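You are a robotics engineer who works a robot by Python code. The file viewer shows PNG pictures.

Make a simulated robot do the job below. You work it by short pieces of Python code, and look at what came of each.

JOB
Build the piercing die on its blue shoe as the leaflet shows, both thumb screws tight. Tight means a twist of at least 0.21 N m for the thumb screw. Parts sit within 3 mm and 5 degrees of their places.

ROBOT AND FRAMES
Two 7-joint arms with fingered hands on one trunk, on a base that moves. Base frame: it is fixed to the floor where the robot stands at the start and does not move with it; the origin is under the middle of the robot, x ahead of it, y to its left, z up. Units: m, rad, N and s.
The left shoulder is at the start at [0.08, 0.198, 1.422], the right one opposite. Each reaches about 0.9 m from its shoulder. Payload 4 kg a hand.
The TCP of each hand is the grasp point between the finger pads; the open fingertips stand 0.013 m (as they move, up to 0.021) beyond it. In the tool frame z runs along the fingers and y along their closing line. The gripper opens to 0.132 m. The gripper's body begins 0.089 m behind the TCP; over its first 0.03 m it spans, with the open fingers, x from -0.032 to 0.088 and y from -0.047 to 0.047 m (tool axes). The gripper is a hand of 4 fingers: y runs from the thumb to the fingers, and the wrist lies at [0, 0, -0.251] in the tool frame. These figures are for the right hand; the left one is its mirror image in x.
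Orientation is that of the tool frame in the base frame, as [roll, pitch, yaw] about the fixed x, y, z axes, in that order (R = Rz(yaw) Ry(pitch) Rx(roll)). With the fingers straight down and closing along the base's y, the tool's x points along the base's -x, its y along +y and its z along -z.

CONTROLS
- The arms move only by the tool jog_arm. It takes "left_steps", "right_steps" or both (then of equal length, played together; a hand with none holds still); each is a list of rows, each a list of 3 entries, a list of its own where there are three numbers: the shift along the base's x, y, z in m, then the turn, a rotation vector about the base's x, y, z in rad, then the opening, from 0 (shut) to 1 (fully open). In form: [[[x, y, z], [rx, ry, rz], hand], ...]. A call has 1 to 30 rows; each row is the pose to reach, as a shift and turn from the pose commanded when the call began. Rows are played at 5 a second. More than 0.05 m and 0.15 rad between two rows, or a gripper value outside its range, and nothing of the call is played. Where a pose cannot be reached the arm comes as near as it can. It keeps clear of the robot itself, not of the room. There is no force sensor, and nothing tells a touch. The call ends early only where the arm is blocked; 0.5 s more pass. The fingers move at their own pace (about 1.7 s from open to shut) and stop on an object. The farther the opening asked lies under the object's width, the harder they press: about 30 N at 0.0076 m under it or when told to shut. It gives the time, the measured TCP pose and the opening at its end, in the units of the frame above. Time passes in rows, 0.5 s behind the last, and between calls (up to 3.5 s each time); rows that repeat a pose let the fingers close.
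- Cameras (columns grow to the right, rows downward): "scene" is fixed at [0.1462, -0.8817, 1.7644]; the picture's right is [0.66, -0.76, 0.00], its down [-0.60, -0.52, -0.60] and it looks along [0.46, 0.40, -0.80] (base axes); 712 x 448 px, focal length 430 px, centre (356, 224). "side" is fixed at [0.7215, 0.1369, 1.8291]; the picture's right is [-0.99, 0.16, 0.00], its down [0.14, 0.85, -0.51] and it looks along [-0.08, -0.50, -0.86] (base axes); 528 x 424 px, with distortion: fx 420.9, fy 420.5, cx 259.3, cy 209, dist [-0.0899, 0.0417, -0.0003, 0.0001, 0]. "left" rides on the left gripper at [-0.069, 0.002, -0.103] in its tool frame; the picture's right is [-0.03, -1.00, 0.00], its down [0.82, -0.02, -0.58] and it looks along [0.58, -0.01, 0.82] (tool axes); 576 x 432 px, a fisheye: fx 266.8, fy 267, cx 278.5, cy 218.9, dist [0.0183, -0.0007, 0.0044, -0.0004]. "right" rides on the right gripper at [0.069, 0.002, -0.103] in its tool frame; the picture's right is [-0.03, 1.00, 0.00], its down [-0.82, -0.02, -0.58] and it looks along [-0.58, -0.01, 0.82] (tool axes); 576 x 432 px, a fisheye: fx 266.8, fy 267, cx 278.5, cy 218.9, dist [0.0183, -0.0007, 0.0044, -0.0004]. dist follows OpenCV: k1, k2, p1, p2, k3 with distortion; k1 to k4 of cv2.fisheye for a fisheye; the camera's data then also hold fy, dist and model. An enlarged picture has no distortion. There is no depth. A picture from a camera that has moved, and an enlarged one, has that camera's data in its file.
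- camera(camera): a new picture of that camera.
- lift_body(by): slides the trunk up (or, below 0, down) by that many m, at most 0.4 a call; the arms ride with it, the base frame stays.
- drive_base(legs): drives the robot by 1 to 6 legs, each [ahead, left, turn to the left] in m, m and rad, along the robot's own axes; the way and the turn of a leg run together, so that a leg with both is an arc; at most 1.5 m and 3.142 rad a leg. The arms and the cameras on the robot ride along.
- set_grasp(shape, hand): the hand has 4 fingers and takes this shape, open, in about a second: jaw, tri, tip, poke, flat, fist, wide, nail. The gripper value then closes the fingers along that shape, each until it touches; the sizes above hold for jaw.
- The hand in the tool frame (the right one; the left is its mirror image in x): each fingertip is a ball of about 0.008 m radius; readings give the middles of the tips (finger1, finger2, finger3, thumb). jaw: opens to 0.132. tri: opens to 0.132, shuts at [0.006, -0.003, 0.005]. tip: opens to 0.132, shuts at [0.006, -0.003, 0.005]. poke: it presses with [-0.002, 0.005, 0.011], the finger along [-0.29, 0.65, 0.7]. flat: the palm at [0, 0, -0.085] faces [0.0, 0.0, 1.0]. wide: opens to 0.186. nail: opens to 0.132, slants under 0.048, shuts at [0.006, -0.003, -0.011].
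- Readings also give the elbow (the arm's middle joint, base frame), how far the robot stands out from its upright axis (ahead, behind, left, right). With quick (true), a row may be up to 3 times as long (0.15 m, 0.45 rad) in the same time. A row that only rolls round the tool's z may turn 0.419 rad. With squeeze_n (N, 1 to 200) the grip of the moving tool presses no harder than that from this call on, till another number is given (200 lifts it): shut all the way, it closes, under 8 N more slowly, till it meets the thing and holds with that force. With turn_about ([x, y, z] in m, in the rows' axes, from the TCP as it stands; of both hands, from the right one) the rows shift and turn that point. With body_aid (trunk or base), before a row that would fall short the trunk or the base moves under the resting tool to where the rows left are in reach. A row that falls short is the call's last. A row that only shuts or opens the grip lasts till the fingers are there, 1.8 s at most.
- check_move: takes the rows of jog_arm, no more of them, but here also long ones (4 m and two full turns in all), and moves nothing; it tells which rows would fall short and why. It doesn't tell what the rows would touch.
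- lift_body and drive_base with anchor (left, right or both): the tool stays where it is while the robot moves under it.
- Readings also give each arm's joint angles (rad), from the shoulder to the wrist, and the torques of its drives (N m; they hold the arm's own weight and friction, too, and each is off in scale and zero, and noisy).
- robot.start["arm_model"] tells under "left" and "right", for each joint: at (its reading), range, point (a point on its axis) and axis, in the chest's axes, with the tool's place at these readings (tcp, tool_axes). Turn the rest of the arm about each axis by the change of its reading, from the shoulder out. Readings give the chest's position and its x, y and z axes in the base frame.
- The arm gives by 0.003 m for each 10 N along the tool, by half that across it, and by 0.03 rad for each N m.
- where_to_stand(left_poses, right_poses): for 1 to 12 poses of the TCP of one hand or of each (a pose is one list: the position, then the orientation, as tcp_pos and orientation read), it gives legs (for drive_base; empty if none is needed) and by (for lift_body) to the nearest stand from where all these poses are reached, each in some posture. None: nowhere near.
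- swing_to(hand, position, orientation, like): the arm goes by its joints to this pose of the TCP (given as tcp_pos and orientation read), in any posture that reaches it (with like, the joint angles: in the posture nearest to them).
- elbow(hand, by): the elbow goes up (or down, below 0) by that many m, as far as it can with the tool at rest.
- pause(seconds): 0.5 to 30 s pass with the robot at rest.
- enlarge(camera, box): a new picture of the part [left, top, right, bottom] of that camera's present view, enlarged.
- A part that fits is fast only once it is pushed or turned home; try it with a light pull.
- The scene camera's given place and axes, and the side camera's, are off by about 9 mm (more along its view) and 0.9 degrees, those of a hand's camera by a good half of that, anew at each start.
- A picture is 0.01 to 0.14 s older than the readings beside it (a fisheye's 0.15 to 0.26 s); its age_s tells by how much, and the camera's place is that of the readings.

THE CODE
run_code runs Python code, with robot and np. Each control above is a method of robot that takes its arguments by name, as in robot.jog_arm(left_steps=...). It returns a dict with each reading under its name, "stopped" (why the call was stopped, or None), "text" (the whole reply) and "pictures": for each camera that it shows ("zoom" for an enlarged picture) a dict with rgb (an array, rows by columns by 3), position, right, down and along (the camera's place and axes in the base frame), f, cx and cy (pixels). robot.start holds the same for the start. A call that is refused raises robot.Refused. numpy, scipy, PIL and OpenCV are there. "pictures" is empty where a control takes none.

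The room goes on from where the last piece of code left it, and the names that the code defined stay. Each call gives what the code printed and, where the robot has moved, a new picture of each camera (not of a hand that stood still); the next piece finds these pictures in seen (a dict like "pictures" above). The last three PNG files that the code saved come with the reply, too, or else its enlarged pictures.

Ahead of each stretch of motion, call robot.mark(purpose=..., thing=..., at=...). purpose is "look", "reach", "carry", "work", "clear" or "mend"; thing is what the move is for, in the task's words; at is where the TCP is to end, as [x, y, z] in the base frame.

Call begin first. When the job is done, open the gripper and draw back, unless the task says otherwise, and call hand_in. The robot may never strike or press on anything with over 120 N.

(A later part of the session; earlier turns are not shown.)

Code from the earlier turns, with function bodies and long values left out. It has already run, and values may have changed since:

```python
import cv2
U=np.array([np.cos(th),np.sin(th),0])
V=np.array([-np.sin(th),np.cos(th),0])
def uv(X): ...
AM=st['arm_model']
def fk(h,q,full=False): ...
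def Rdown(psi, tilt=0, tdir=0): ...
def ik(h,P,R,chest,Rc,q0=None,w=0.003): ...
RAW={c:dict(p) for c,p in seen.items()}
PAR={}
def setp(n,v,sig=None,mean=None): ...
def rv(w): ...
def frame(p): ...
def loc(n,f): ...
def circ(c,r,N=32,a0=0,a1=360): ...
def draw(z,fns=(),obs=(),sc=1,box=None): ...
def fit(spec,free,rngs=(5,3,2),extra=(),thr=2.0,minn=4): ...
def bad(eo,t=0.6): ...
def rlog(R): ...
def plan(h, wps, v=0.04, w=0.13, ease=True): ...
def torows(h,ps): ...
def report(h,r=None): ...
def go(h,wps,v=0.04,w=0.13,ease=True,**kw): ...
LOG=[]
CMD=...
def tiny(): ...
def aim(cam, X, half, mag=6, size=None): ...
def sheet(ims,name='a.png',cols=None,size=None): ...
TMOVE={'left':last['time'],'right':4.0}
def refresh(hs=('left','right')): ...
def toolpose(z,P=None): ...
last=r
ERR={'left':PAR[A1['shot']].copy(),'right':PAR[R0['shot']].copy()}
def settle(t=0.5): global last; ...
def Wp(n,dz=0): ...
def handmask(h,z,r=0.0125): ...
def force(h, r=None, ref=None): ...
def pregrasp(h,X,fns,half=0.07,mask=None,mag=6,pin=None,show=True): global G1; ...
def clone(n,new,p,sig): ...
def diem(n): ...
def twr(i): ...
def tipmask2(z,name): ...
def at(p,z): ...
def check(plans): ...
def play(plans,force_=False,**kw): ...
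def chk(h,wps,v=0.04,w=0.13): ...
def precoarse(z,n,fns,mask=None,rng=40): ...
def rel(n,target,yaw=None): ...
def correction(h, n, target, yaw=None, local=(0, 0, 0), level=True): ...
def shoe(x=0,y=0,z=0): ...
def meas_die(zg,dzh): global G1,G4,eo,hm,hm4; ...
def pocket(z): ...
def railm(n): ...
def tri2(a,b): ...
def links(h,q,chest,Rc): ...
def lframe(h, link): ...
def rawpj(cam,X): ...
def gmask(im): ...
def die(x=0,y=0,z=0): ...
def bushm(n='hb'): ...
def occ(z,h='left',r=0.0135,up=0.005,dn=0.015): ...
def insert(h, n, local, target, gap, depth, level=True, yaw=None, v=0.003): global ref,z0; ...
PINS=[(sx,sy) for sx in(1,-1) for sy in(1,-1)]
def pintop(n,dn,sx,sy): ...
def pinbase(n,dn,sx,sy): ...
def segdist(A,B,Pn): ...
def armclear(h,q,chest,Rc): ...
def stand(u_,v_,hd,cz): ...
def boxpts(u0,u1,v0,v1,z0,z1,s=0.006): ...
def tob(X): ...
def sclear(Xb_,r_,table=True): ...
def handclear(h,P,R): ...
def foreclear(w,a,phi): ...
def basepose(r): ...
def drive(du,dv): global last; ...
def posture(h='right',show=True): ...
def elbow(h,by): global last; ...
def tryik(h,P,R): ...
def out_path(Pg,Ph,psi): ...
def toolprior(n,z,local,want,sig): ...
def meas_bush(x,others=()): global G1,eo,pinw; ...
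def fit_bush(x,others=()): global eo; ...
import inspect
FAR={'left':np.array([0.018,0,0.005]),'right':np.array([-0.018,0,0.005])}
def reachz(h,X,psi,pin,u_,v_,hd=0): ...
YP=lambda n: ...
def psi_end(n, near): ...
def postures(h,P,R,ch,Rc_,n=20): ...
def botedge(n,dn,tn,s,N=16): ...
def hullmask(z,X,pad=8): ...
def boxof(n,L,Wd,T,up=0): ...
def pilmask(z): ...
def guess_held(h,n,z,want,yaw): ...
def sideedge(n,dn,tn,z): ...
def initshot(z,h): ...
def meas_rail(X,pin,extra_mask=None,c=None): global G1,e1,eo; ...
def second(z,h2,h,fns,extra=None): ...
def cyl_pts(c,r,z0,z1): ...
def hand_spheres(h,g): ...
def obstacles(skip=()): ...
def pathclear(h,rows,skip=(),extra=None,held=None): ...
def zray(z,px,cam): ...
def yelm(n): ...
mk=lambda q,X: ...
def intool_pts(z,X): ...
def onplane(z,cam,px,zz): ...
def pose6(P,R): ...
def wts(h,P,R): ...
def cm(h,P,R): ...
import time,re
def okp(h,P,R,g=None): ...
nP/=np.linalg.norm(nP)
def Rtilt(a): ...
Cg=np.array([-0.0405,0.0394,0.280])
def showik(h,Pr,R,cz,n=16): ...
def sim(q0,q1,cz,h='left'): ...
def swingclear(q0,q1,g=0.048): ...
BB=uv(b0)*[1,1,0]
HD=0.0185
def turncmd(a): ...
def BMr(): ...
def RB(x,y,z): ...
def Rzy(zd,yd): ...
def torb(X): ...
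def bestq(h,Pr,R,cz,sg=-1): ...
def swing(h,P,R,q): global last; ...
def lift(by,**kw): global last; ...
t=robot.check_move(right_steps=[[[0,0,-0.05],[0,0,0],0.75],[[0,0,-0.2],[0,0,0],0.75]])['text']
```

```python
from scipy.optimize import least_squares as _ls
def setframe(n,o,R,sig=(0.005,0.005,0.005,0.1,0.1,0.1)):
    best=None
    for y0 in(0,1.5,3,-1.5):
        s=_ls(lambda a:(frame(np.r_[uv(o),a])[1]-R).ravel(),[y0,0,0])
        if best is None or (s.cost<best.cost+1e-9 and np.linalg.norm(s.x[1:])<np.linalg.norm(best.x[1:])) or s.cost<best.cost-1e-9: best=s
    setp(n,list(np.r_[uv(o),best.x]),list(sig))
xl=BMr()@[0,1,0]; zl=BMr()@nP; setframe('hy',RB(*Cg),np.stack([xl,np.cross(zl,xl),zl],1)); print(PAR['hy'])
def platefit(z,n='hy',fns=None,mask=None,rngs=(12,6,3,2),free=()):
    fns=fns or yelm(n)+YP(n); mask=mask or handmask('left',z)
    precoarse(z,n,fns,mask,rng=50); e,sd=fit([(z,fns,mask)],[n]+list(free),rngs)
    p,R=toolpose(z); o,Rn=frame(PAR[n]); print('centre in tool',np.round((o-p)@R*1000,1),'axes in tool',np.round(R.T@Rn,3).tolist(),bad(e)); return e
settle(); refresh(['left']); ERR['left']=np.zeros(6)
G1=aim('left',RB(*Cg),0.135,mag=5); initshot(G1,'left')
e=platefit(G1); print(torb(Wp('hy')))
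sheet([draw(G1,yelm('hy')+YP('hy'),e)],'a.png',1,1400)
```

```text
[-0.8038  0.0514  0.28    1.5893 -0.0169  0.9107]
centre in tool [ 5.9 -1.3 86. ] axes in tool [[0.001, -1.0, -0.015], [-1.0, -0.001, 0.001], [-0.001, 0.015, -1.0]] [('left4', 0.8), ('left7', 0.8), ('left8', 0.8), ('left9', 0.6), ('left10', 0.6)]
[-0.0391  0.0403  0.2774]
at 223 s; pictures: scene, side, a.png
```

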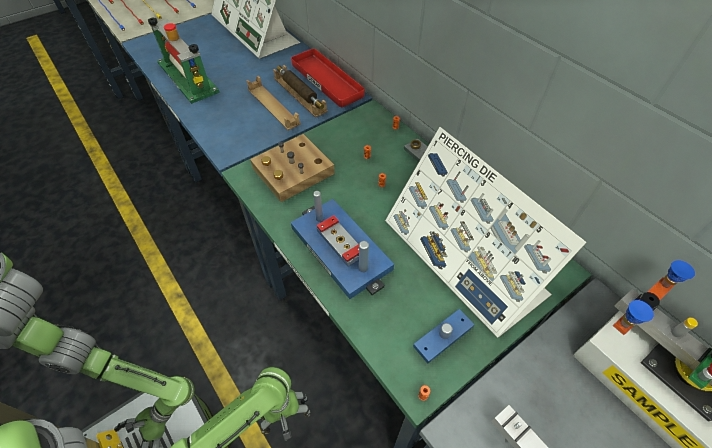

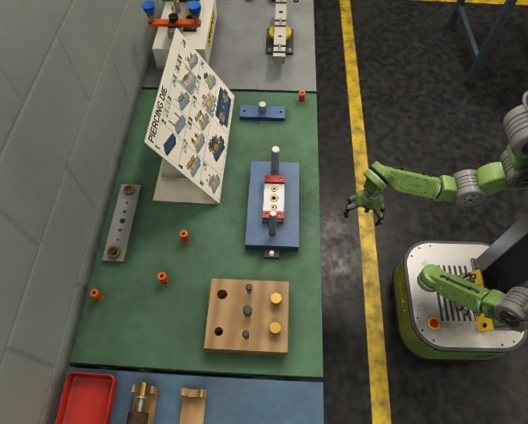

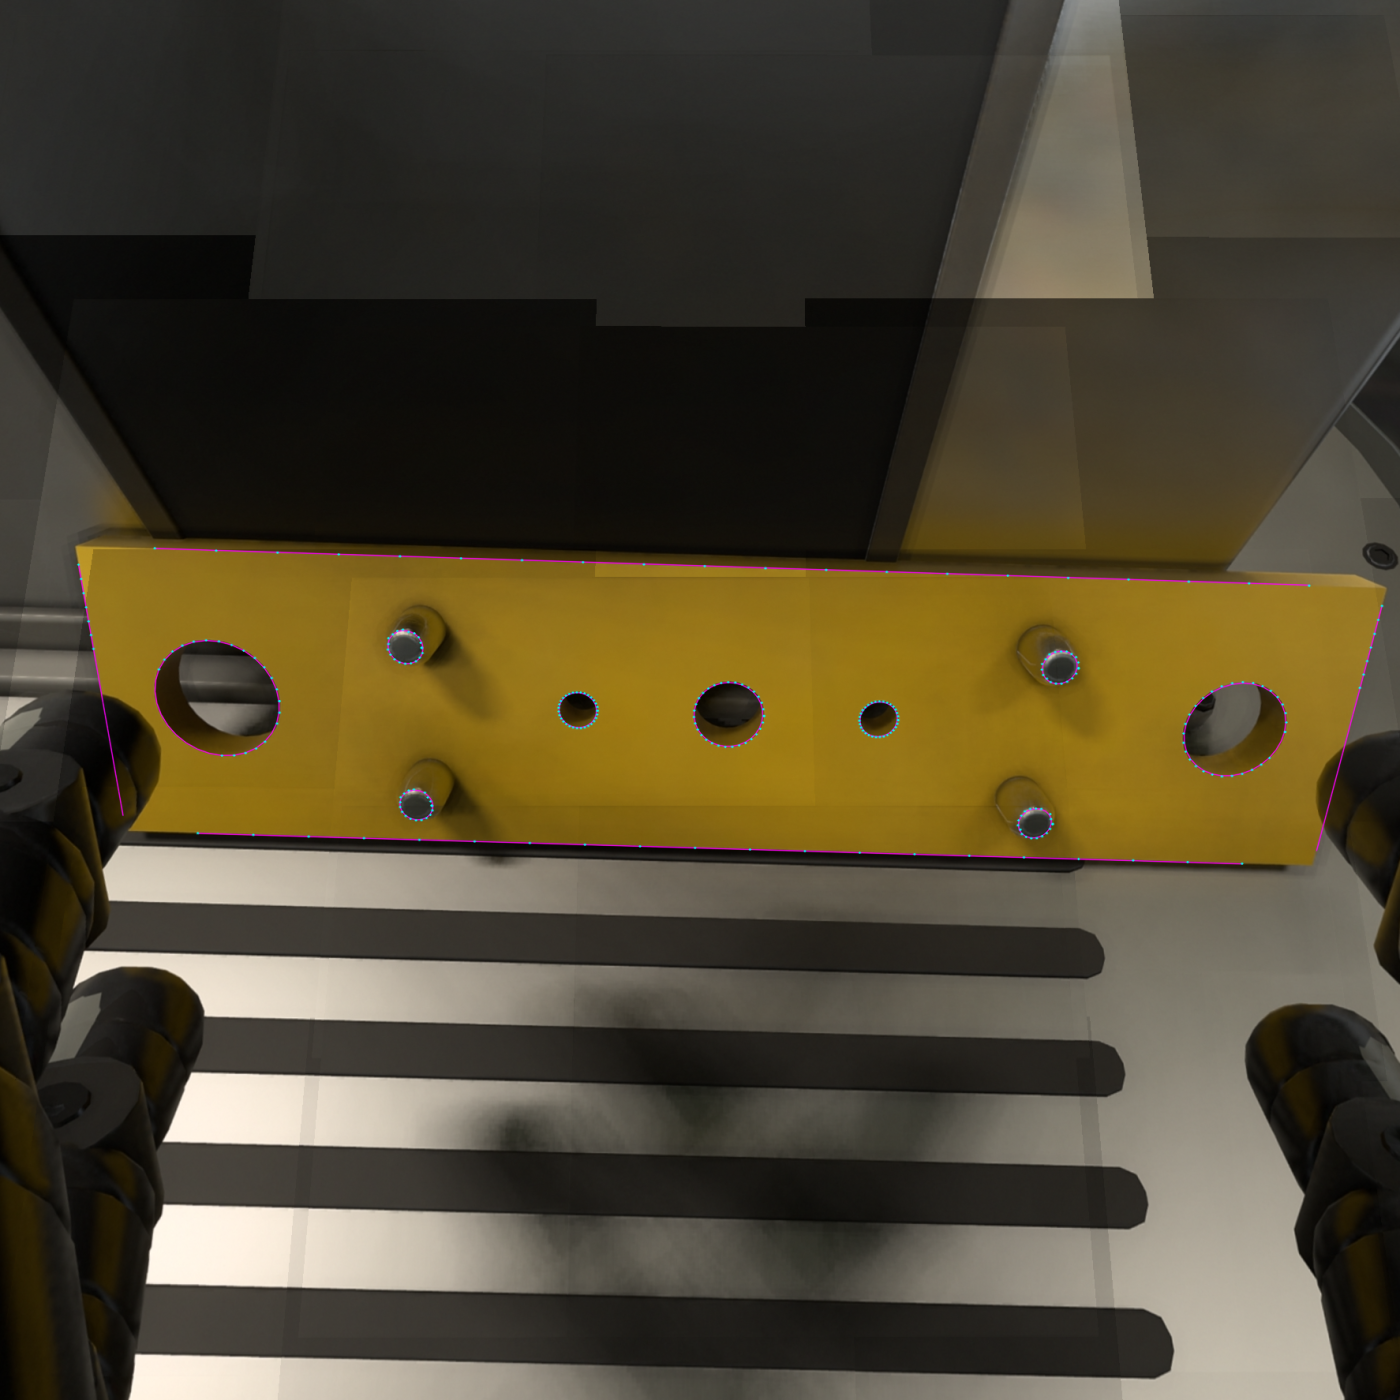

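```python
def align_to(n,z,want,Rwant):
    # commanded pose at which part n has its origin at 'want' and its axes at Rwant in the tool frame
    p,R=toolpose(z); o,Rn=frame(PAR[n]); Rt=Rn@Rwant.T; pt_=o-Rt@np.array(want)
    return CMD['left'][0]+(pt_-p),Rt@R.T@CMD['left'][1]
RW=np.array([[0,-1,0],[-1,0,0],[0,0,-1.]])
P1_,R1_=align_to('hy',G1,[0,0,0.030],RW)
robot.mark(purpose='mend',thing='fallen yellow stripper plate',at=P1_.tolist())
go('left',[(P1_-R1_[:,2]*0.008,R1_,0.132,0.02),(P1_,None,None,0.005)])
settle(); refresh(['left']); G1=aim('left',Wp('hy'),0.12,mag=5); initshot(G1,'left')
e=platefit(G1); print(last['left_fingertips'])
sheet([draw(G1,yelm('hy')+YP('hy'),e)],'a.png',1,1200)
```

```text
left t 224.7 cmd [-0.7791  0.0527  0.2962] psi 1.0 read-cmd mm [-0.6 -1.1  2.6] rot [-0.     0.    -0.001] open 0.1316 chest z 0.9832
   q [-1.016, -0.557, 0.792, 0.602, 1.269, -1.758, -0.34] tau [2.49, -0.51, 6.53, 3.28, 0.37, -0.09, 0.03]
centre in tool [ 0.5 -0.2 29. ] axes in tool [[-0.002, -1.0, 0.001], [-1.0, 0.002, 0.001], [-0.001, -0.001, -1.0]] [('left6', 1.0), ('left7', 1.2), ('left8', 1.0), ('left10', 0.7), ('left12', 1.2)]
[[-0.0183, 0.0738, 0.0061], [0.0184, 0.0736, 0.0055], [0.0176, -0.0735, 0.0054], [-0.019, -0.0738, 0.0059]]
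at 225 s; pictures: scene, left, side, a.png
```

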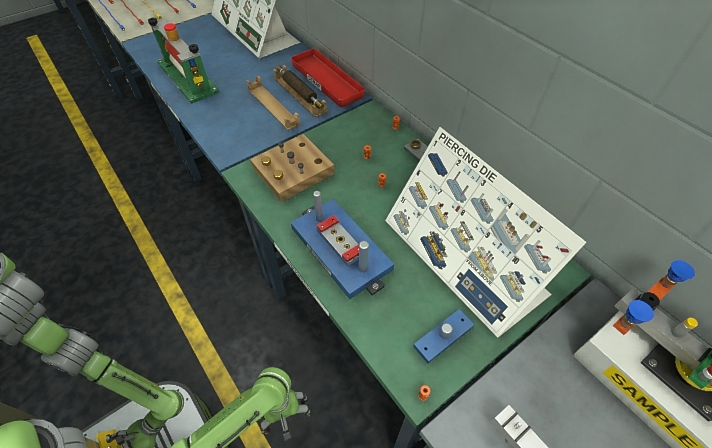

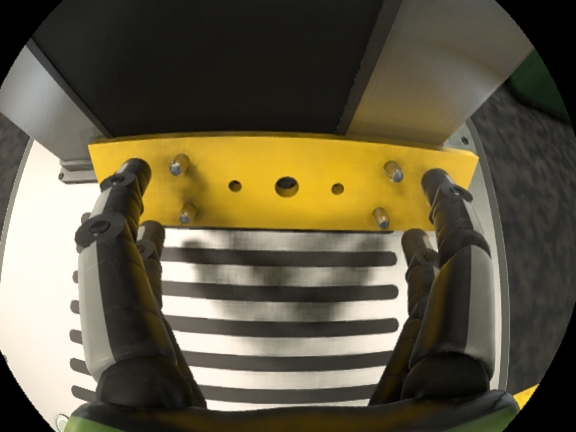

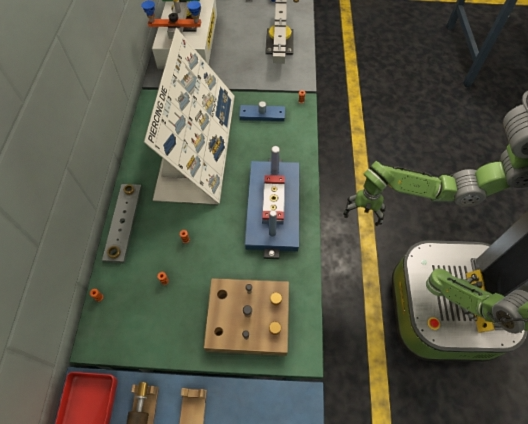

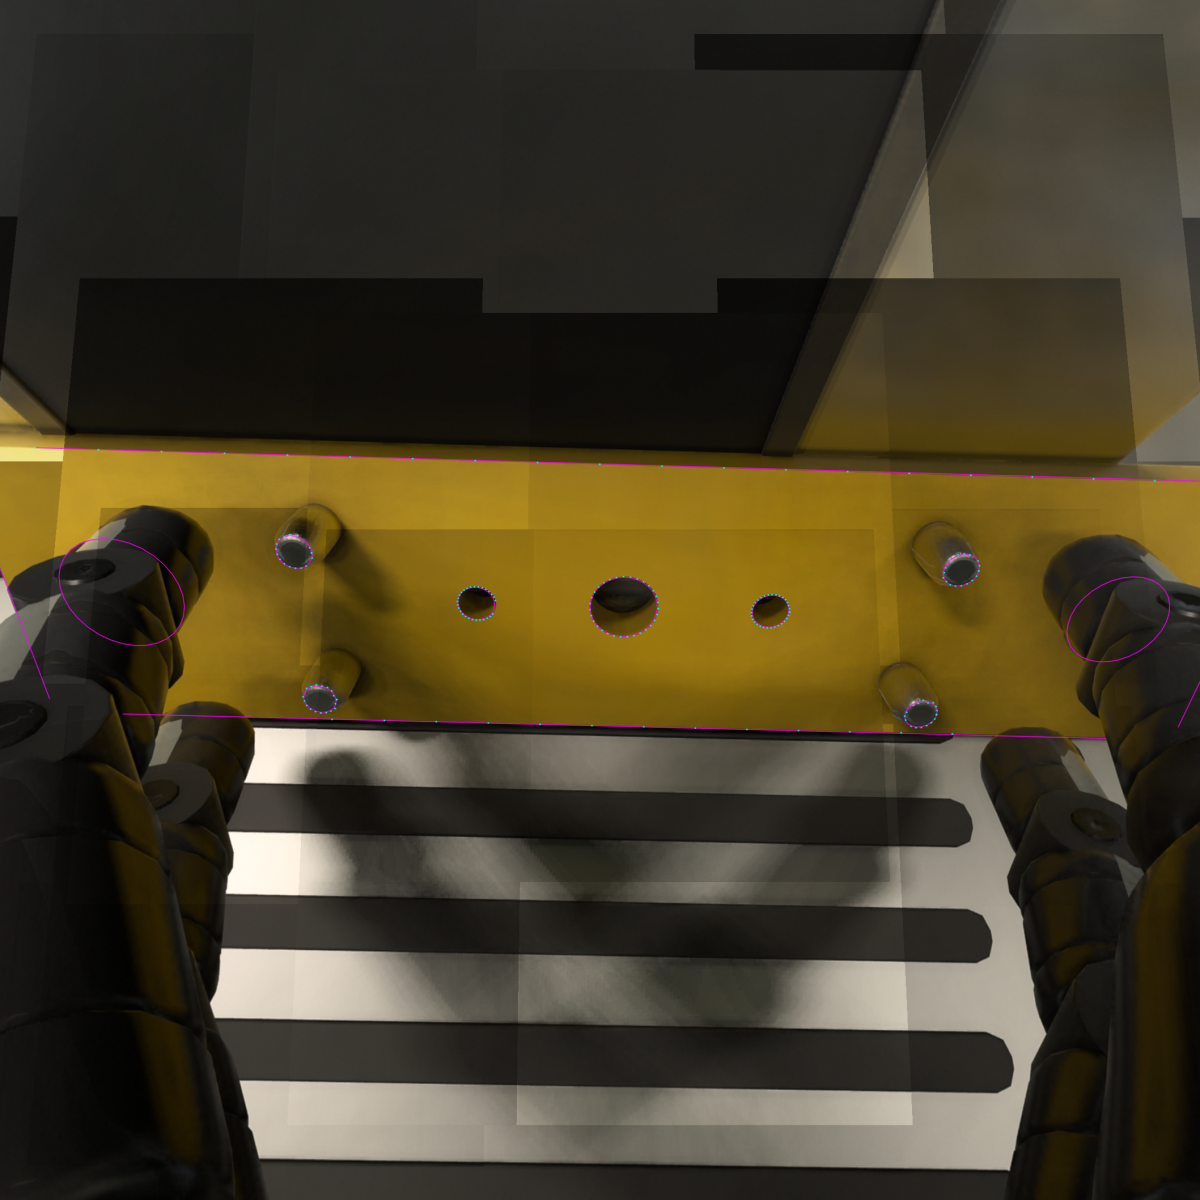

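```python
o,Rn=frame(PAR['hy']); ims=[]
for sx,sy in PINS:
    X=o+Rn@[sx*0.058,sy*0.0155,0.006]; Z=aim('left',X,0.011)
    f=[loc('hy',lambda P,r=r,zz=zz:circ([sx*0.058,sy*0.0155,zz],r,40)) for r,zz in((0.0043,0),(0.0043,0.009),(0.0027,0.012))]
    up=cv2.resize(Z['rgb'],(480,480),interpolation=cv2.INTER_CUBIC); ims+= [up,draw(Z,f,sc=3)]
sheet(ims,'a.png',4,480)
```

```text
at 225 s; pictures: a.png
```

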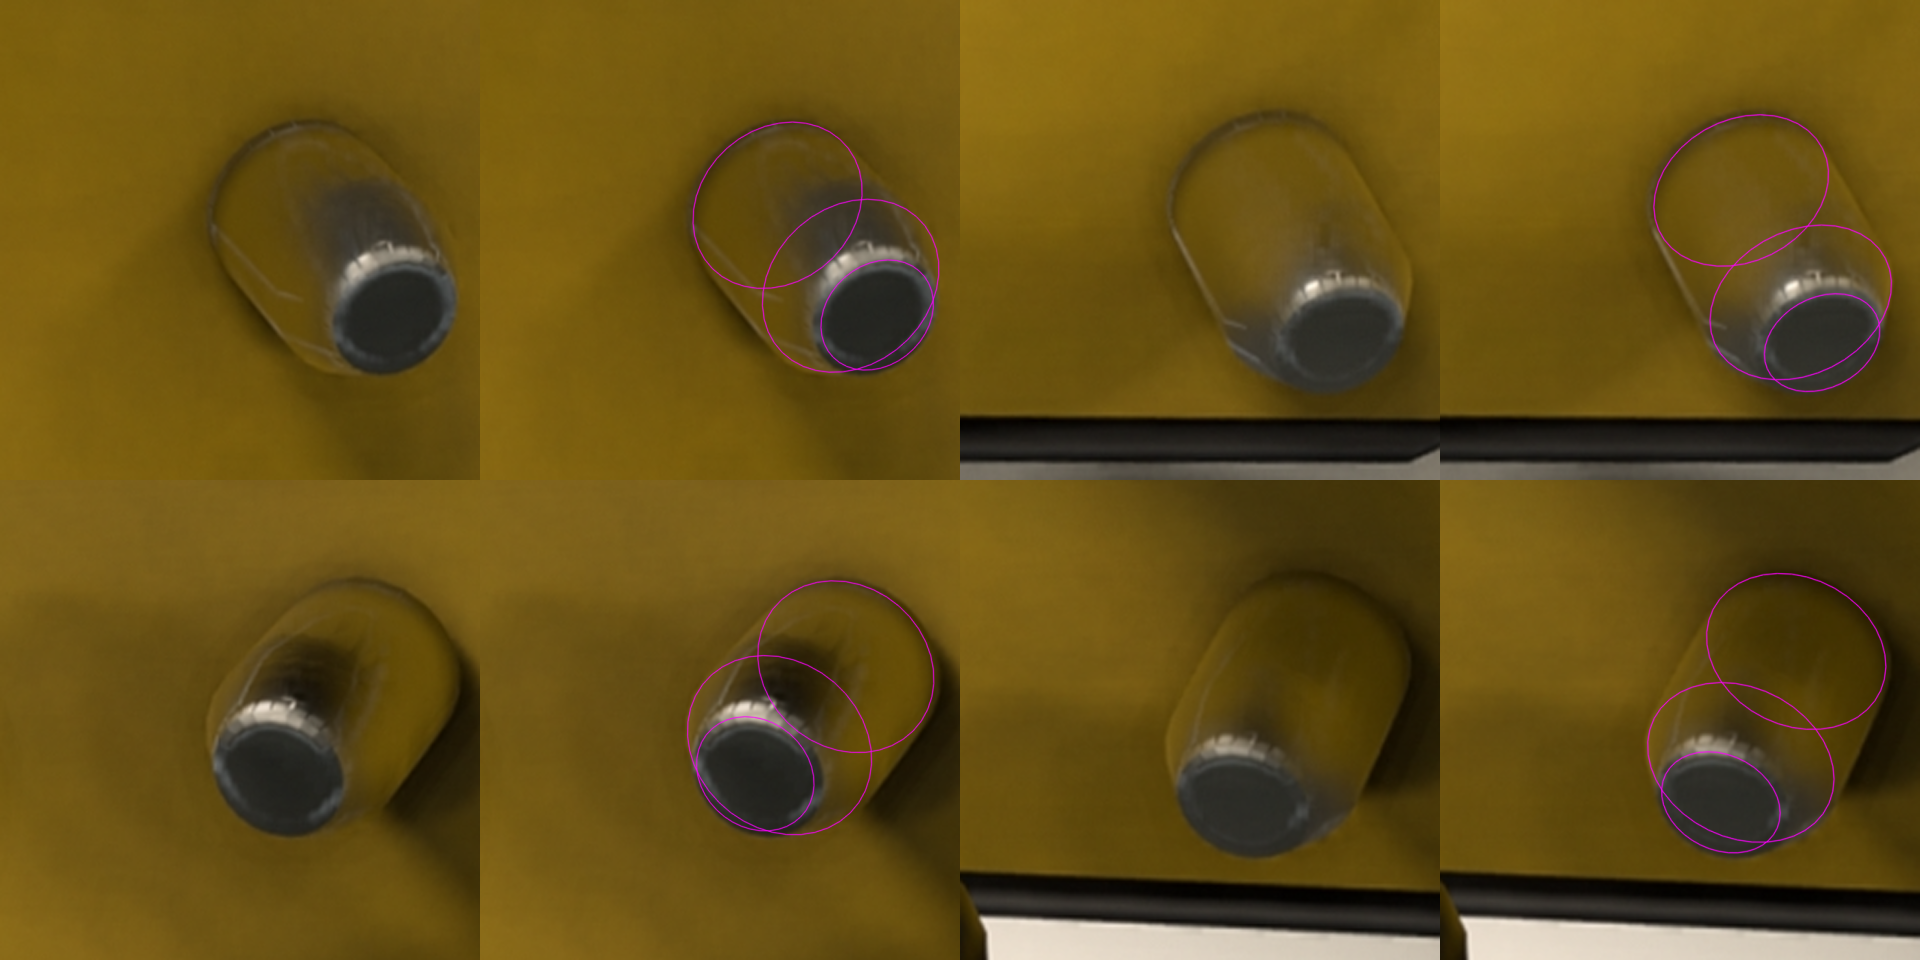

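```python
P1_,R1_=align_to('hy',G1,[0,0,0.0115],RW); ref=last
robot.mark(purpose='mend',thing='fallen yellow stripper plate',at=P1_.tolist())
go('left',[(P1_-R1_[:,2]*0.006,R1_,0.132,0.006),(P1_,None,None,0.003)]); print(force('left',ref=ref))
play({'left':[(P1_,R1_,0.112)]*2},squeeze_n=40); print(force('left',ref=ref),last['left_fingertips'])
settle(); refresh(['left']); G1=aim('left',Wp('hy'),0.09,mag=5); initshot(G1,'left')
e=platefit(G1,fns=[yelm('hy')[i] for i in(0,2,6,7,8)])
sheet([draw(G1,yelm('hy')+YP('hy'),e)],'a.png',1,1200)
```

```text
left t 226.4 cmd [-0.7924  0.0526  0.2848] psi 1.2 read-cmd mm [-0.2  0.2  1.5] rot [-0.002 -0.001 -0.002] open 0.1316 chest z 0.9832
   q [-1.072, -0.524, 0.742, 0.585, 1.274, -1.686, -0.367] tau [2.6, -0.7, 6.08, 3.08, 0.29, -0.24, -0.05]
[-0.3026 -0.9624 -0.6801]
left t 227.3 cmd [-0.7924  0.0526  0.2848] psi 1.2 read-cmd mm [ 0.8 -1.8  2.5] rot [-0.004  0.001 -0.003] open 0.1227 chest z 0.9832
   q [-1.066, -0.524, 0.742, 0.586, 1.274, -1.686, -0.37] tau [2.41, -0.52, 4.99, 2.06, 0.52, -0.17, 0.07]
[2.7959 0.7824 4.1959] [[-0.0177, 0.0657, 0.0072], [0.0176, 0.0652, 0.0063], [0.0185, -0.0662, 0.006], [-0.0204, -0.0667, 0.0062]]
centre in tool [-1.  -0.4 12.9] axes in tool [[-0.003, -1.0, 0.01], [-1.0, 0.003, 0.002], [-0.002, -0.01, -1.0]] [('left2', 1.1), ('left3', 0.6), ('left4', 0.6)]
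at 228 s; pictures: scene, left, side, a.png
```

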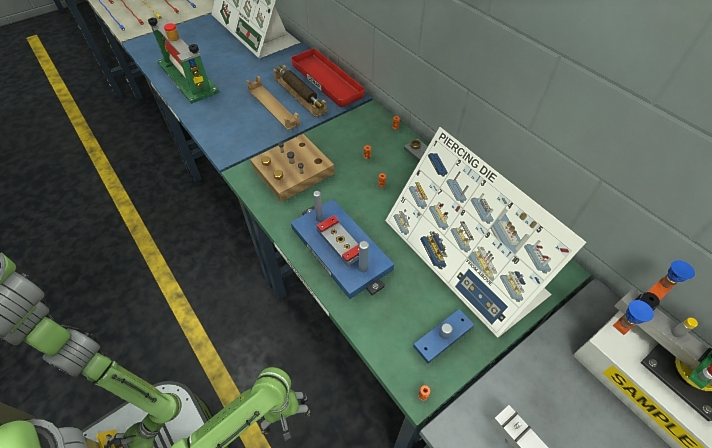

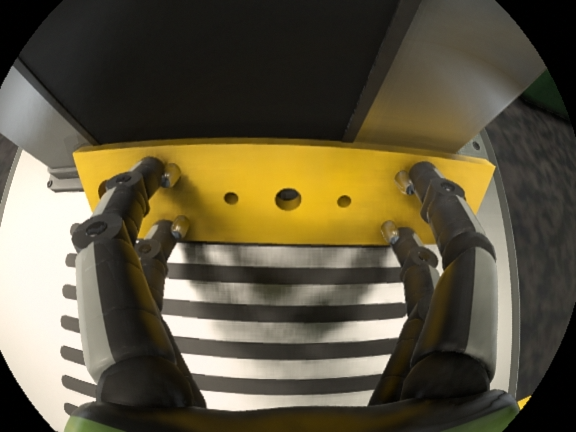

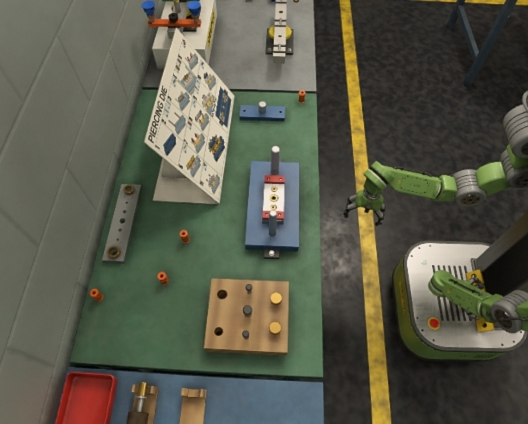

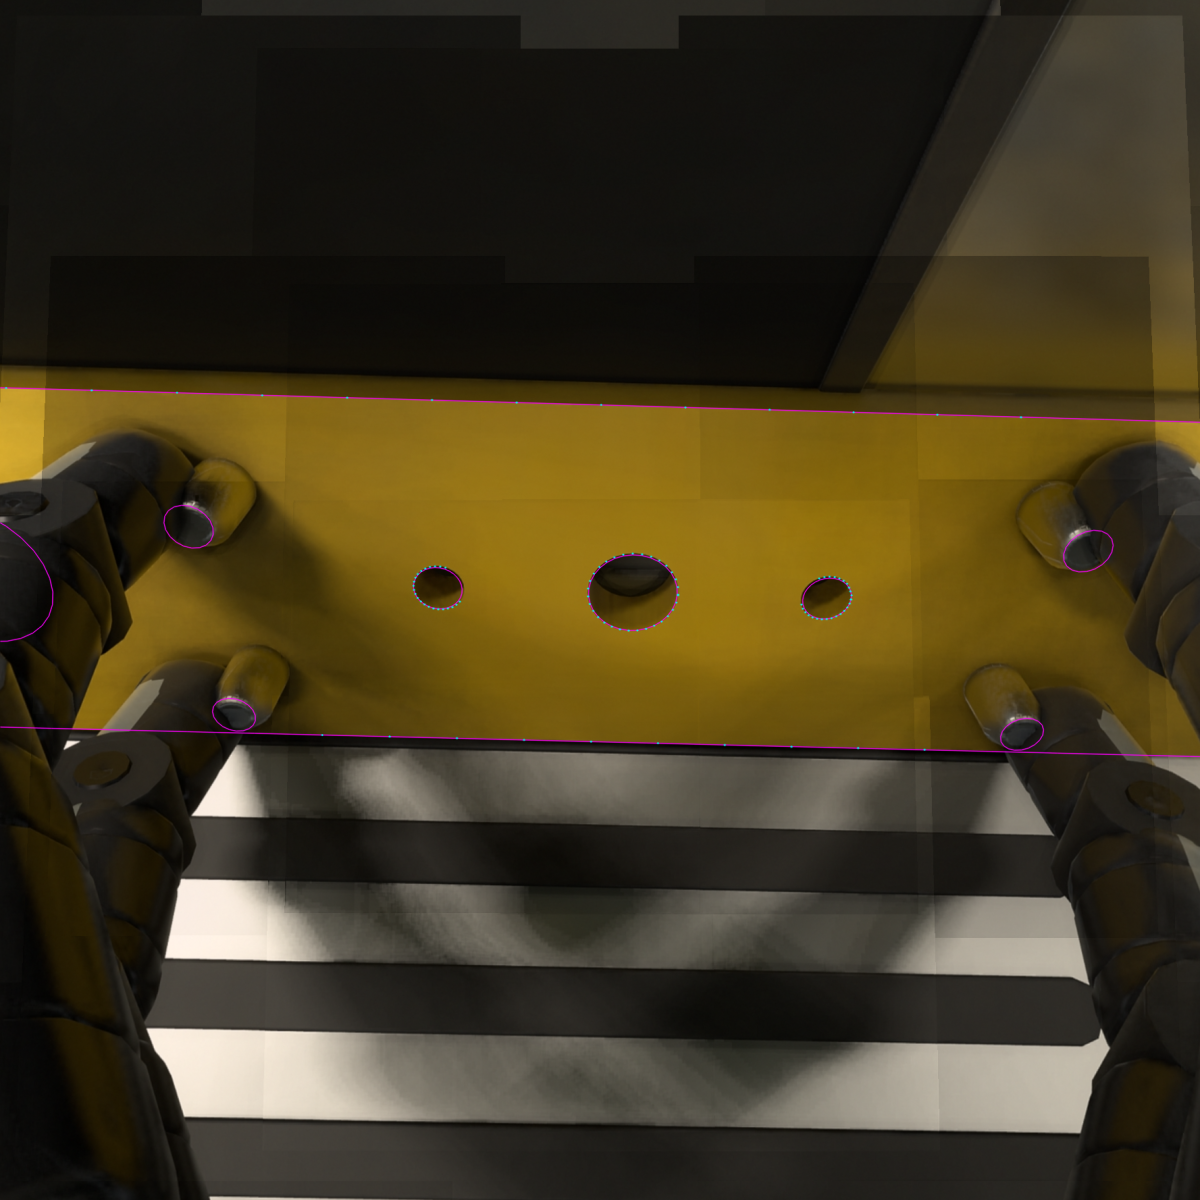

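```python
def inhand(show=True,half=0.09):
    global G1
    settle(); refresh(['left']); old=intool_last; 
    p,R=CMD['left'][:2]; G1=aim('left',p+R@[0,0,0.013],half,mag=4); initshot(G1,'left'); p,R=toolpose(G1); setframe('hy',p+R@old[0],R@old[1])
    e=platefit(G1,fns=[yelm('hy')[i] for i in(0,2,6,7,8)],rngs=(8,4,2)); keep(G1); print(last['left_fingertips'])
    if show: sheet([draw(G1,yelm('hy')+YP('hy'),e)],'a.png',1,700)
    else: tiny()
def keep(z):
    global intool_last
    p,R=toolpose(z); o,Rn=frame(PAR['hy']); intool_last=((o-p)@R,R.T@Rn)
keep(G1); up=BMr()@np.array([0.6,0,0.8]); p0=CMD['left'][0].copy()
robot.mark(purpose='mend',thing='fallen yellow stripper plate',at=(p0+0.035*up).tolist())
go('left',[(p0+0.008*up,None,None,0.003),(p0+0.035*up,None,None,0.008)]); print(force('left',ref=ref))
inhand()
```

```text
left t 229.6 cmd [-0.7714  0.053   0.3128] psi 1.2 read-cmd mm [ 1.1 -0.5  2. ] rot [-0.002  0.    -0.003] open 0.1125 chest z 0.9832
   q [-0.976, -0.618, 0.867, 0.637, 1.278, -1.833, -0.297] tau [1.89, 0.05, 6.16, 3.08, 0.38, -0.19, 0.05]
[0.9919 0.5896 0.4714]
centre in tool [-2.3 -2.6 12.6] axes in tool [[0.0, -1.0, 0.008], [-1.0, -0.0, -0.004], [0.004, -0.008, -1.0]] [('left2', 0.7)]
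[[-0.0179, 0.064, 0.0053], [0.0182, 0.0643, 0.005], [0.0179, -0.0635, 0.0051], [-0.0182, -0.065, 0.0056]]
at 230 s; pictures: scene, left, side, a.png
```

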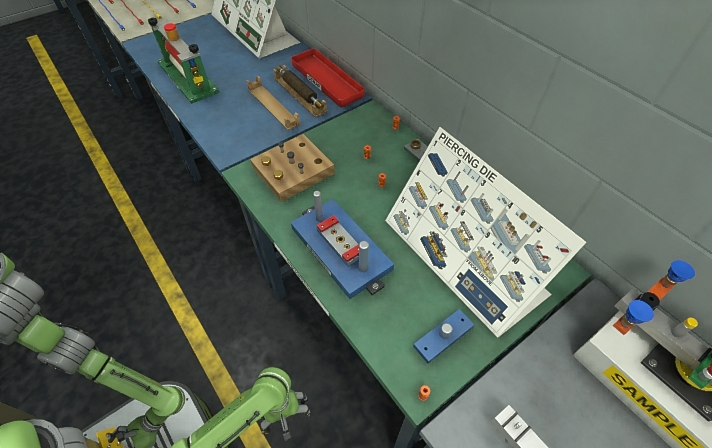

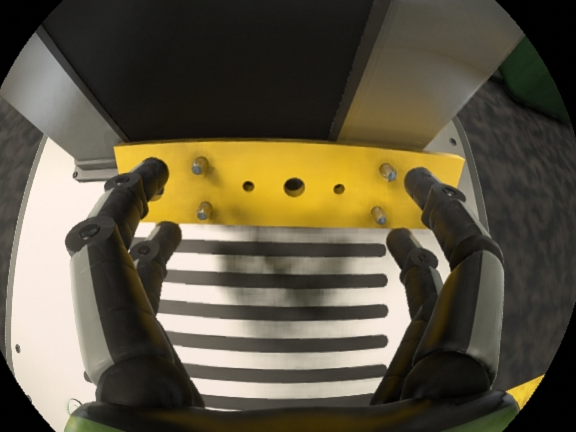

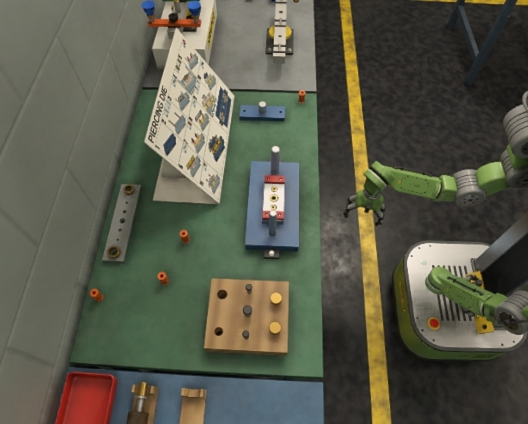

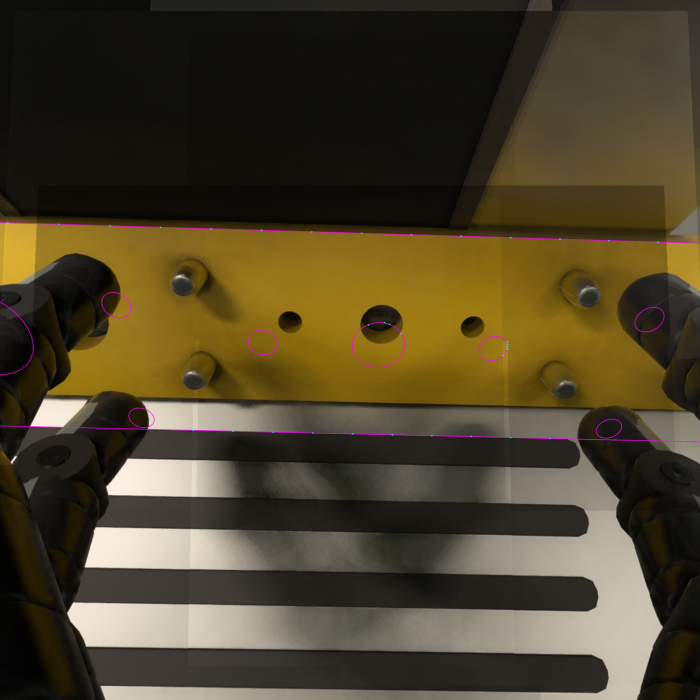

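```python
import linecache
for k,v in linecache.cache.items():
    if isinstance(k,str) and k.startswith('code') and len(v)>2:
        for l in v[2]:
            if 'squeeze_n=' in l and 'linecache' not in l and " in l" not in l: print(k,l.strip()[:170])
setframe('hy',RB(*Cg)+0.005*V,np.stack([xl,np.cross(zl,xl),zl],1))
G1=aim('left',Wp('hy'),0.135,mag=4); e=platefit(G1,rngs=(16,8,4,2)); o,Rn=frame(PAR['hy']); print(torb(o),np.round(BMr().T@Rn,3))
sheet([draw(G1,yelm('hy')+YP('hy'),e)],'a.png',1,900)
```

```text
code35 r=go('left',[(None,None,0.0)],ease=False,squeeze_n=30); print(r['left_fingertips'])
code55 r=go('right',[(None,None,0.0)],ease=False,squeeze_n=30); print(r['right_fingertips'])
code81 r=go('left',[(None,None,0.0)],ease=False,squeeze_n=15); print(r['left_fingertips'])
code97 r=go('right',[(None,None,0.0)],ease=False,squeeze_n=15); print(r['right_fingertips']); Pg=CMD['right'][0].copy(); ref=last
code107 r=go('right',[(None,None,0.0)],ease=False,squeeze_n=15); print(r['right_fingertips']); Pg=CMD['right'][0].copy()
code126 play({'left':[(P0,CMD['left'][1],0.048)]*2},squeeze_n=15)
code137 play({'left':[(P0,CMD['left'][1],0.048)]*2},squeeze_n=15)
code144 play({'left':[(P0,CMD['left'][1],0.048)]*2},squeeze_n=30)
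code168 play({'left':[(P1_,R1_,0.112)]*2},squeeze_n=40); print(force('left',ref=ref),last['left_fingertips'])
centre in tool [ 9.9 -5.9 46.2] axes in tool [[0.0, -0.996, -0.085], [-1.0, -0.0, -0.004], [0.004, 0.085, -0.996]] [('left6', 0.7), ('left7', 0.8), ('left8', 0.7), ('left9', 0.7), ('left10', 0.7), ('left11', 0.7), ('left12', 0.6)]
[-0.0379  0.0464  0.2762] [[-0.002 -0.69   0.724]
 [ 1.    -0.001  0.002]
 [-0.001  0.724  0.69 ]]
at 230 s; pictures: a.png
```

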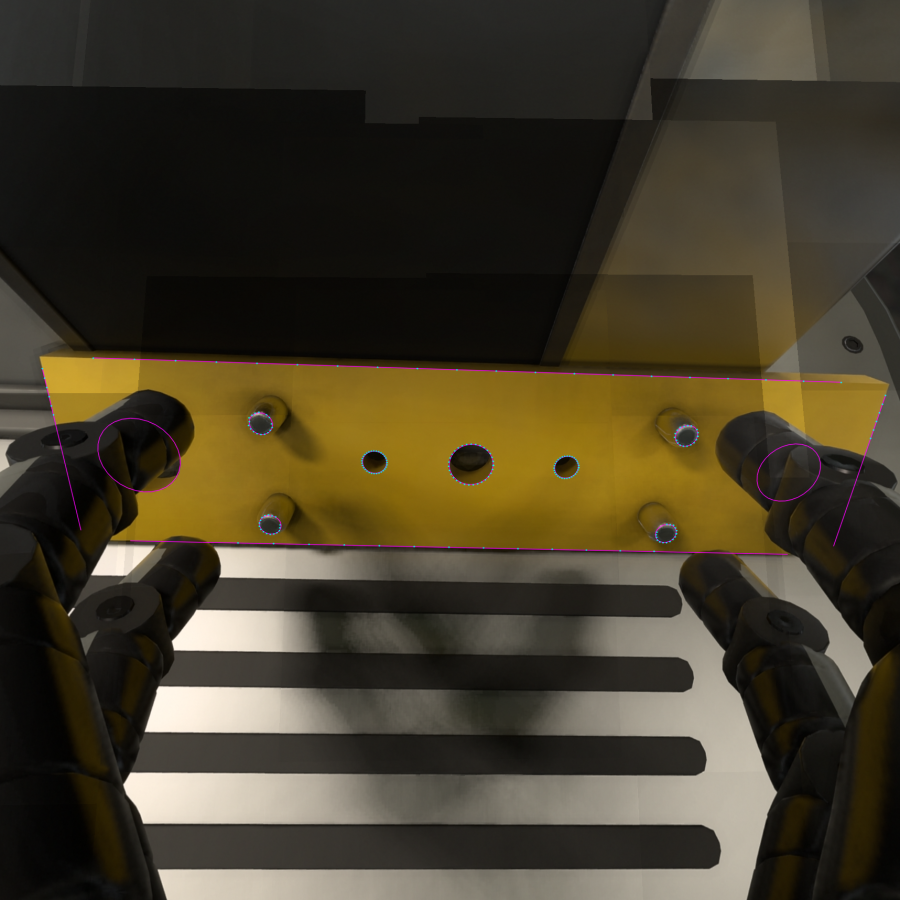

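```python
o,Rn=frame(PAR['hy']); oc=torb(o); nr=BMr().T@Rn[:,2]; a0=np.arctan2(nr[0],nr[2])
xc=oc[0]-0.029*np.cos(a0)-0.0099*np.sin(a0); zb=oc[2]-0.029*np.sin(a0)-0.0099*np.cos(a0); print(np.degrees(a0),xc,zb)
P1_,R1_=align_to('hy',G1,[0,0,0.0120],RW); ref=last
def lean(a,dy,gap=0.0):
    o2=RB(xc+0.029*np.cos(a)+0.0099*np.sin(a)+gap,oc[1]+dy,zb+0.029*np.sin(a)+0.0099*np.cos(a)+gap); Q=rv(BMr()@np.array([0,a-a0,0]))
    return o2+Q@(P1_-o),Q@R1_
appr=plan('left',[(P1_-R1_[:,2]*0.018,R1_,0.132,0.008),(P1_-R1_[:,2]*0.005,None,None,0.005),(P1_,None,None,0.003)])
slide=[lean(a0+(np.radians(62)-a0)*t,0.045*t,0.0005*min(1,3*t))+(0.132,) for t in np.linspace(0,1,13)[1:]]
print(check({'left':appr+slide}))
for Pr,a in(((-0.045,0.205,0.28),-20),((-0.045,0.205,0.28),-28),((-0.06,0.22,0.34),-25)):
    for ydir in([1,0,0],[-1,0,0]):
        aa=np.radians(a); R=Rzy([-np.sin(aa),-0.17,-np.cos(aa)],ydir)
        for cz in(0.983,1.05,1.1):
            c,Rc0=stand(BB[0],BB[1],np.degrees(HD),cz); q=np.array(last['left_joint angles'])
            showik('left',Pr,R,cz) if False else None
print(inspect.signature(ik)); tiny()
```

```text
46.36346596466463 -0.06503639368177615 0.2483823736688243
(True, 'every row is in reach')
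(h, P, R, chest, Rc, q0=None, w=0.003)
at 230 s; pictures: scene, side, t.png
```

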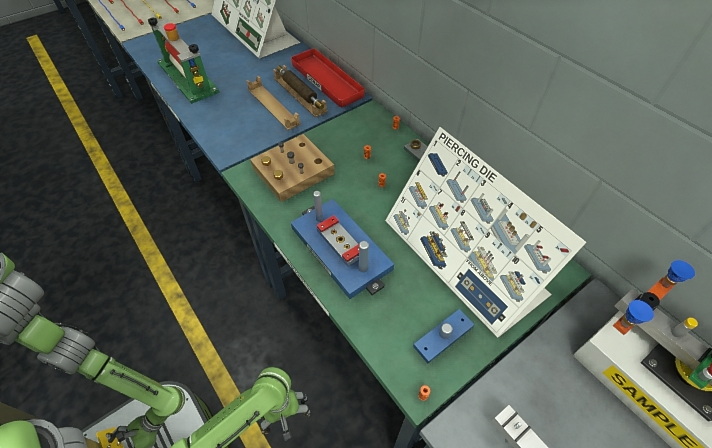

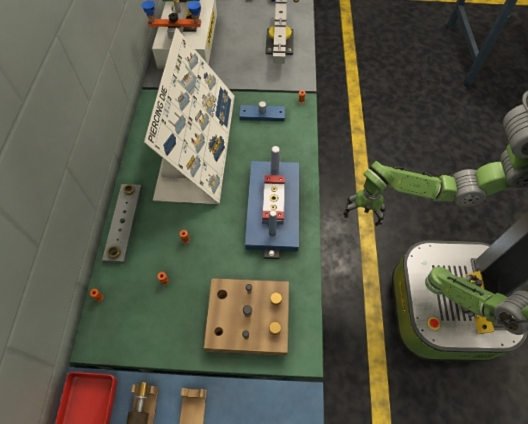

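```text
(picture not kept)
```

```python
def Rpinch(t,b):
    t,b=np.radians([t,b]); s_=np.array([-np.sin(t),0,np.cos(t)]); z=-(np.cos(b)*s_+np.sin(b)*np.array([0,1,0])); R=Rzy(z,[-np.cos(t),0,-np.sin(t)])
    return R
print(np.round(BMr().T@Rpinch(0,0),2))
Hh=RB(-0.047,0.189,0.2763)
for t,b in((10,0),(10,15),(20,5),(20,15),(28,10),(28,20)):
    R=Rpinch(t,b); P=Hh-R@FAR['left']; print(t,b,'wrist',np.round(torb(P-0.251*R[:,2]),3),okp('left',P,R,0.025))
tiny()
```

```text
[[ 0. -1.  0.]
 [-1.  0.  0.]
 [ 0.  0. -1.]]
10 0 wrist [-0.091  0.207  0.528] left hand would fall short: row 1 (row 1: the arm would meet the robot's body; short by 0.141 m and 1.484 rad; another posture of the arm reaches the last pose; with body_aid the robot looks for a pla
10 15 wrist [-0.089  0.273  0.515] None
20 5 wrist [-0.134  0.229  0.514] None
20 15 wrist [-0.13   0.273  0.504] None
28 10 wrist [-0.164  0.251  0.496] None
28 20 wrist [-0.157  0.293  0.483] None
at 230 s; pictures: scene, side, t.png
```

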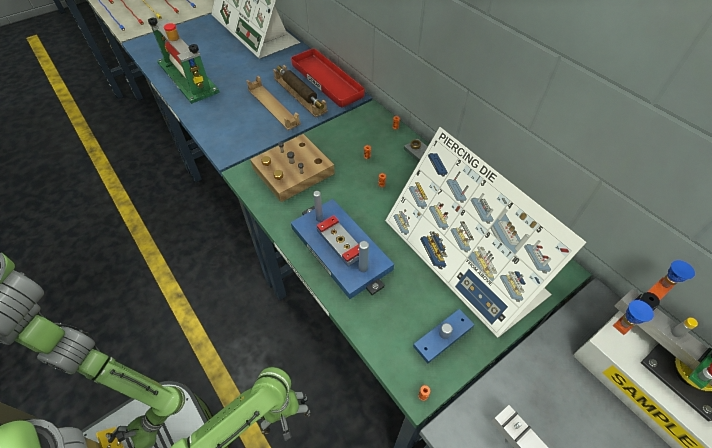

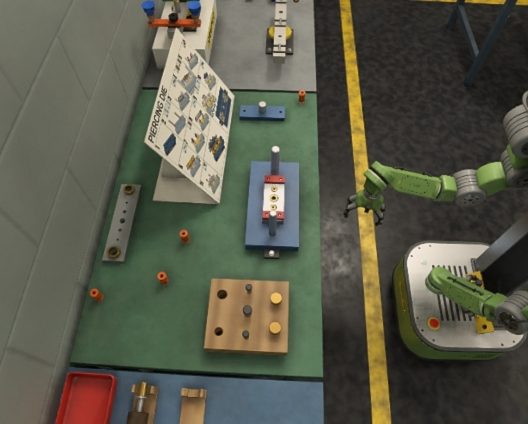

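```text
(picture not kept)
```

```python
def okp(h,P,R,g=None):
    t=robot.check_move(**{h+'_steps':torows(h,[(P,R,CMD[h][2] if g is None else g)])})['text']
    if 'no clear posture' in t: return None
    if t.startswith('every'): return 'ok'
    m=re.search(r'trunk moved by (-?[\d.]+)',t); return float(m.group(1)) if m else ('other posture' if 'another posture' in t else t[:200])
def ikneg(h,P,R,cz,seeds=None):
    c,Rc0=stand(BB[0],BB[1],np.degrees(HD),cz); lo,hi=np.array(AM[h]['range']).T; out=[]
    rng_=np.random.default_rng(0)
    for k in range(14):
        q0=np.clip(np.array([-0.3,-0.5,0.1,0.4,0,0,0])+rng_.normal(0,1,7)*[0.3,0.2,0.2,0.2,1.5,1.2,1.5],lo+0.01,hi-0.01)
        def res(q):
            p,r=fk(h,q); return np.r_[c+Rc0@p-P,0.2*rlog(Rc0@r@R.T),1e-3*(q[:4]-[-0.3,-0.5,0.0,0.4])]
        s=_ls(res,q0,bounds=(lo,hi),max_nfev=60)
        if np.abs(s.fun[:6]).max()<1e-3 and not any(np.abs(s.x-o_).max()<0.3 for o_ in out): out.append(s.x)
    return out
for t,b in((10,10),(20,5),(20,15),(28,10),(28,20)):
    R=Rpinch(t,b); P=Hh-R@FAR['left']; print(t,b,okp('left',P+[0,0,0.035],R),[np.round(q,2).tolist() for q in ikneg('left',P,R,1.09)])
tiny()
```

```text
10 10 other posture [[-0.31, -0.88, 0.22, 0.86, 1.73, -0.13, 1.78], [-0.3, -0.88, 0.22, 0.86, -1.48, 0.13, -1.43]]
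20 5 other posture [[-0.15, -0.82, 0.15, 0.73, -0.21, 0.34, -2.97]]
20 15 other posture [[-0.34, -0.74, 0.11, 0.62, -0.45, 0.51, -2.66]]
28 10 other posture []
28 20 other posture []
at 230 s; pictures: scene, side, t.png
```

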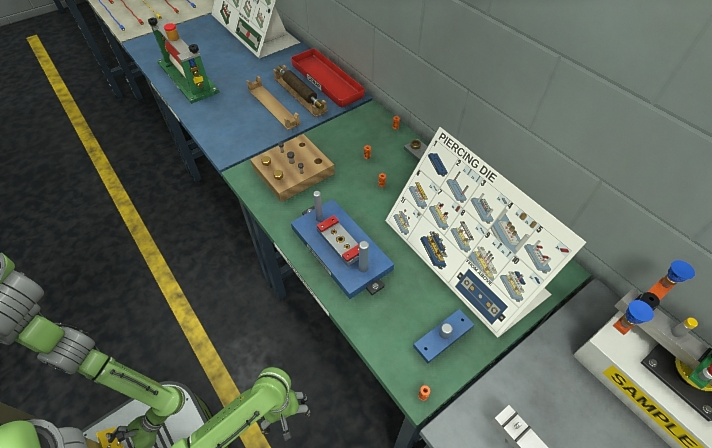

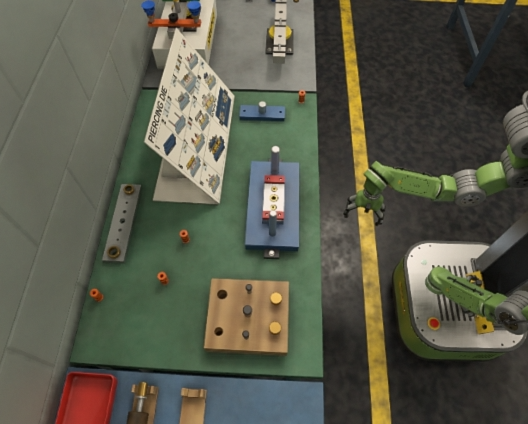

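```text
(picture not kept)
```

```python
def Rr(psi,tilt=0,tdir=0): return Rdown(psi+np.degrees(HD),tilt,tdir+np.degrees(HD))
def reach1(h,P,R):
    rows=[(at(P,max(P[2]+0.06,0.36)),R,CMD[h][2]),(P,R,CMD[h][2])]
    return robot.check_move(**{h+'_steps':torows(h,rows)})['text'].startswith('every')
def zmin(h,x,y,R,lo_=0.20,hi_=0.30):
    if not reach1(h,RB(x,y,hi_),R): return None
    if reach1(h,RB(x,y,lo_),R): return lo_
    for i in range(6):
        m=(lo_+hi_)/2
        if reach1(h,RB(x,y,m),R): hi_=m
        else: lo_=m
    return round(hi_,4)
for x in(0.06,0.12,0.18,0.22,0.25,0.26,0.27,0.28,0.29,0.30,0.32): print(x,zmin('left',x,0.02,Rr(0)))
for x in(0.08,0.14,0.2): print('psi90',x,zmin('left',x,0.03,Rr(90)))
tiny()
```

```text
0.06 0.2641
0.12 0.2656
0.18 0.2656
0.22 0.2656
0.25 0.2656
0.26 0.2656
0.27 0.2656
0.28 0.2656
0.29 0.2656
0.3 0.2578
0.32 0.2
psi90 0.08 0.2625
psi90 0.14 0.2625
psi90 0.2 0.2625
at 230 s; pictures: scene, side, t.png
```

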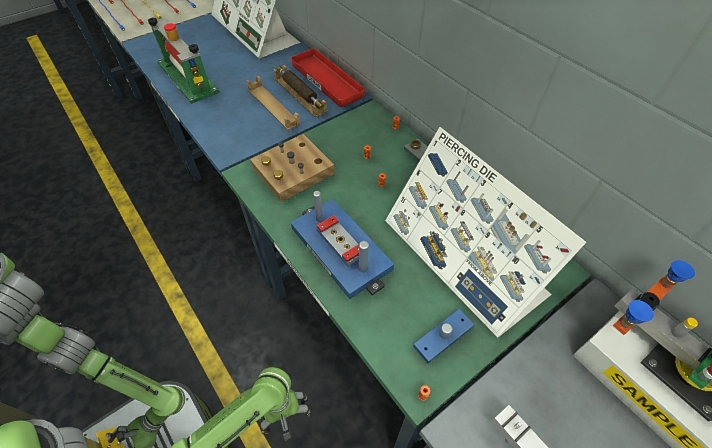

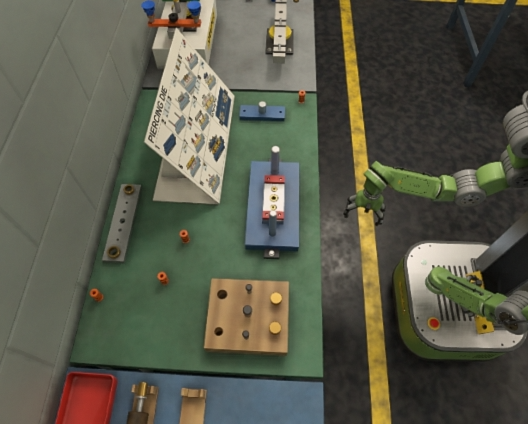

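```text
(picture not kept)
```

```python
def lean2(a,xcen,y):
    o2=RB(xcen,y,zb+0.029*np.sin(a)+0.0099*np.cos(a)); Q=rv(BMr()@np.array([0,a-a0,0]))
    return o2+Q@(P1_-o),Q@R1_
fl=[]
for t in np.linspace(0,1,17)[1:]:
    a=a0*max(0,1-t/0.62); xw=xc+0.029*np.cos(a)+0.0099*np.sin(a); xcen=max(xw,-0.05+0.088*np.cos(a)-0.1*np.sin(a),oc[0]+(0.07-oc[0])*t**1.5)
    fl.append(lean2(a,xcen,oc[1])+(0.0,))
print([np.round(torb(p[0])[[0,2]],3).tolist() for p in fl]); print(check({'left':appr+[(p,R,0.132) for p,R,g in fl]}))
robot.mark(purpose='mend',thing='fallen yellow stripper plate',at=fl[-1][0].tolist())
play({'left':appr}); print(force('left',ref=ref))
play({'left':[(P1_,R1_,0.0)]},squeeze_n=30); print(force('left',ref=ref),last['left_fingertips'])
refresh(['left']); sheet([RAW['left']['rgb']],'a.png',1,576)
```

```text
[[-0.028, 0.284], [-0.026, 0.283], [-0.023, 0.282], [-0.013, 0.281], [-0.003, 0.28], [0.006, 0.278], [0.015, 0.277], [0.023, 0.275], [0.031, 0.272], [0.038, 0.27], [0.038, 0.27], [0.038, 0.27], [0.041, 0.27], [0.05, 0.27], [0.06, 0.27], [0.07, 0.27]]
(True, 'every row is in reach')
left t 232.1 cmd [-0.7926  0.0586  0.2845] psi 1.1 read-cmd mm [0.6 0.3 1.1] rot [ 0.    -0.    -0.005] open 0.1306 chest z 0.9832
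   q [-1.122, -0.63, 0.799, 0.675, 1.21, -1.607, -0.33] tau [2.07, -0.97, 5.94, 3.17, 0.49, -0.03, 0.02]
[ 1.8512 -0.0148  0.475 ]
left t 232.8 cmd [-0.7926  0.0586  0.2845] psi 1.1 read-cmd mm [0.4 0.  0.9] rot [-0.001 -0.    -0.003] open 0.1205 chest z 0.9831
   q [-1.124, -0.63, 0.799, 0.675, 1.211, -1.606, -0.332] tau [1.81, -0.88, 5.54, 2.8, 0.36, -0.21, 0.04]
[2.3357 0.1166 1.9108] [[-0.0173, 0.0681, 0.0046], [0.0183, 0.0678, 0.0048], [0.0183, -0.0692, 0.0053], [-0.0182, -0.0699, 0.0051]]
at 233 s; pictures: scene, left, side, a.png
```

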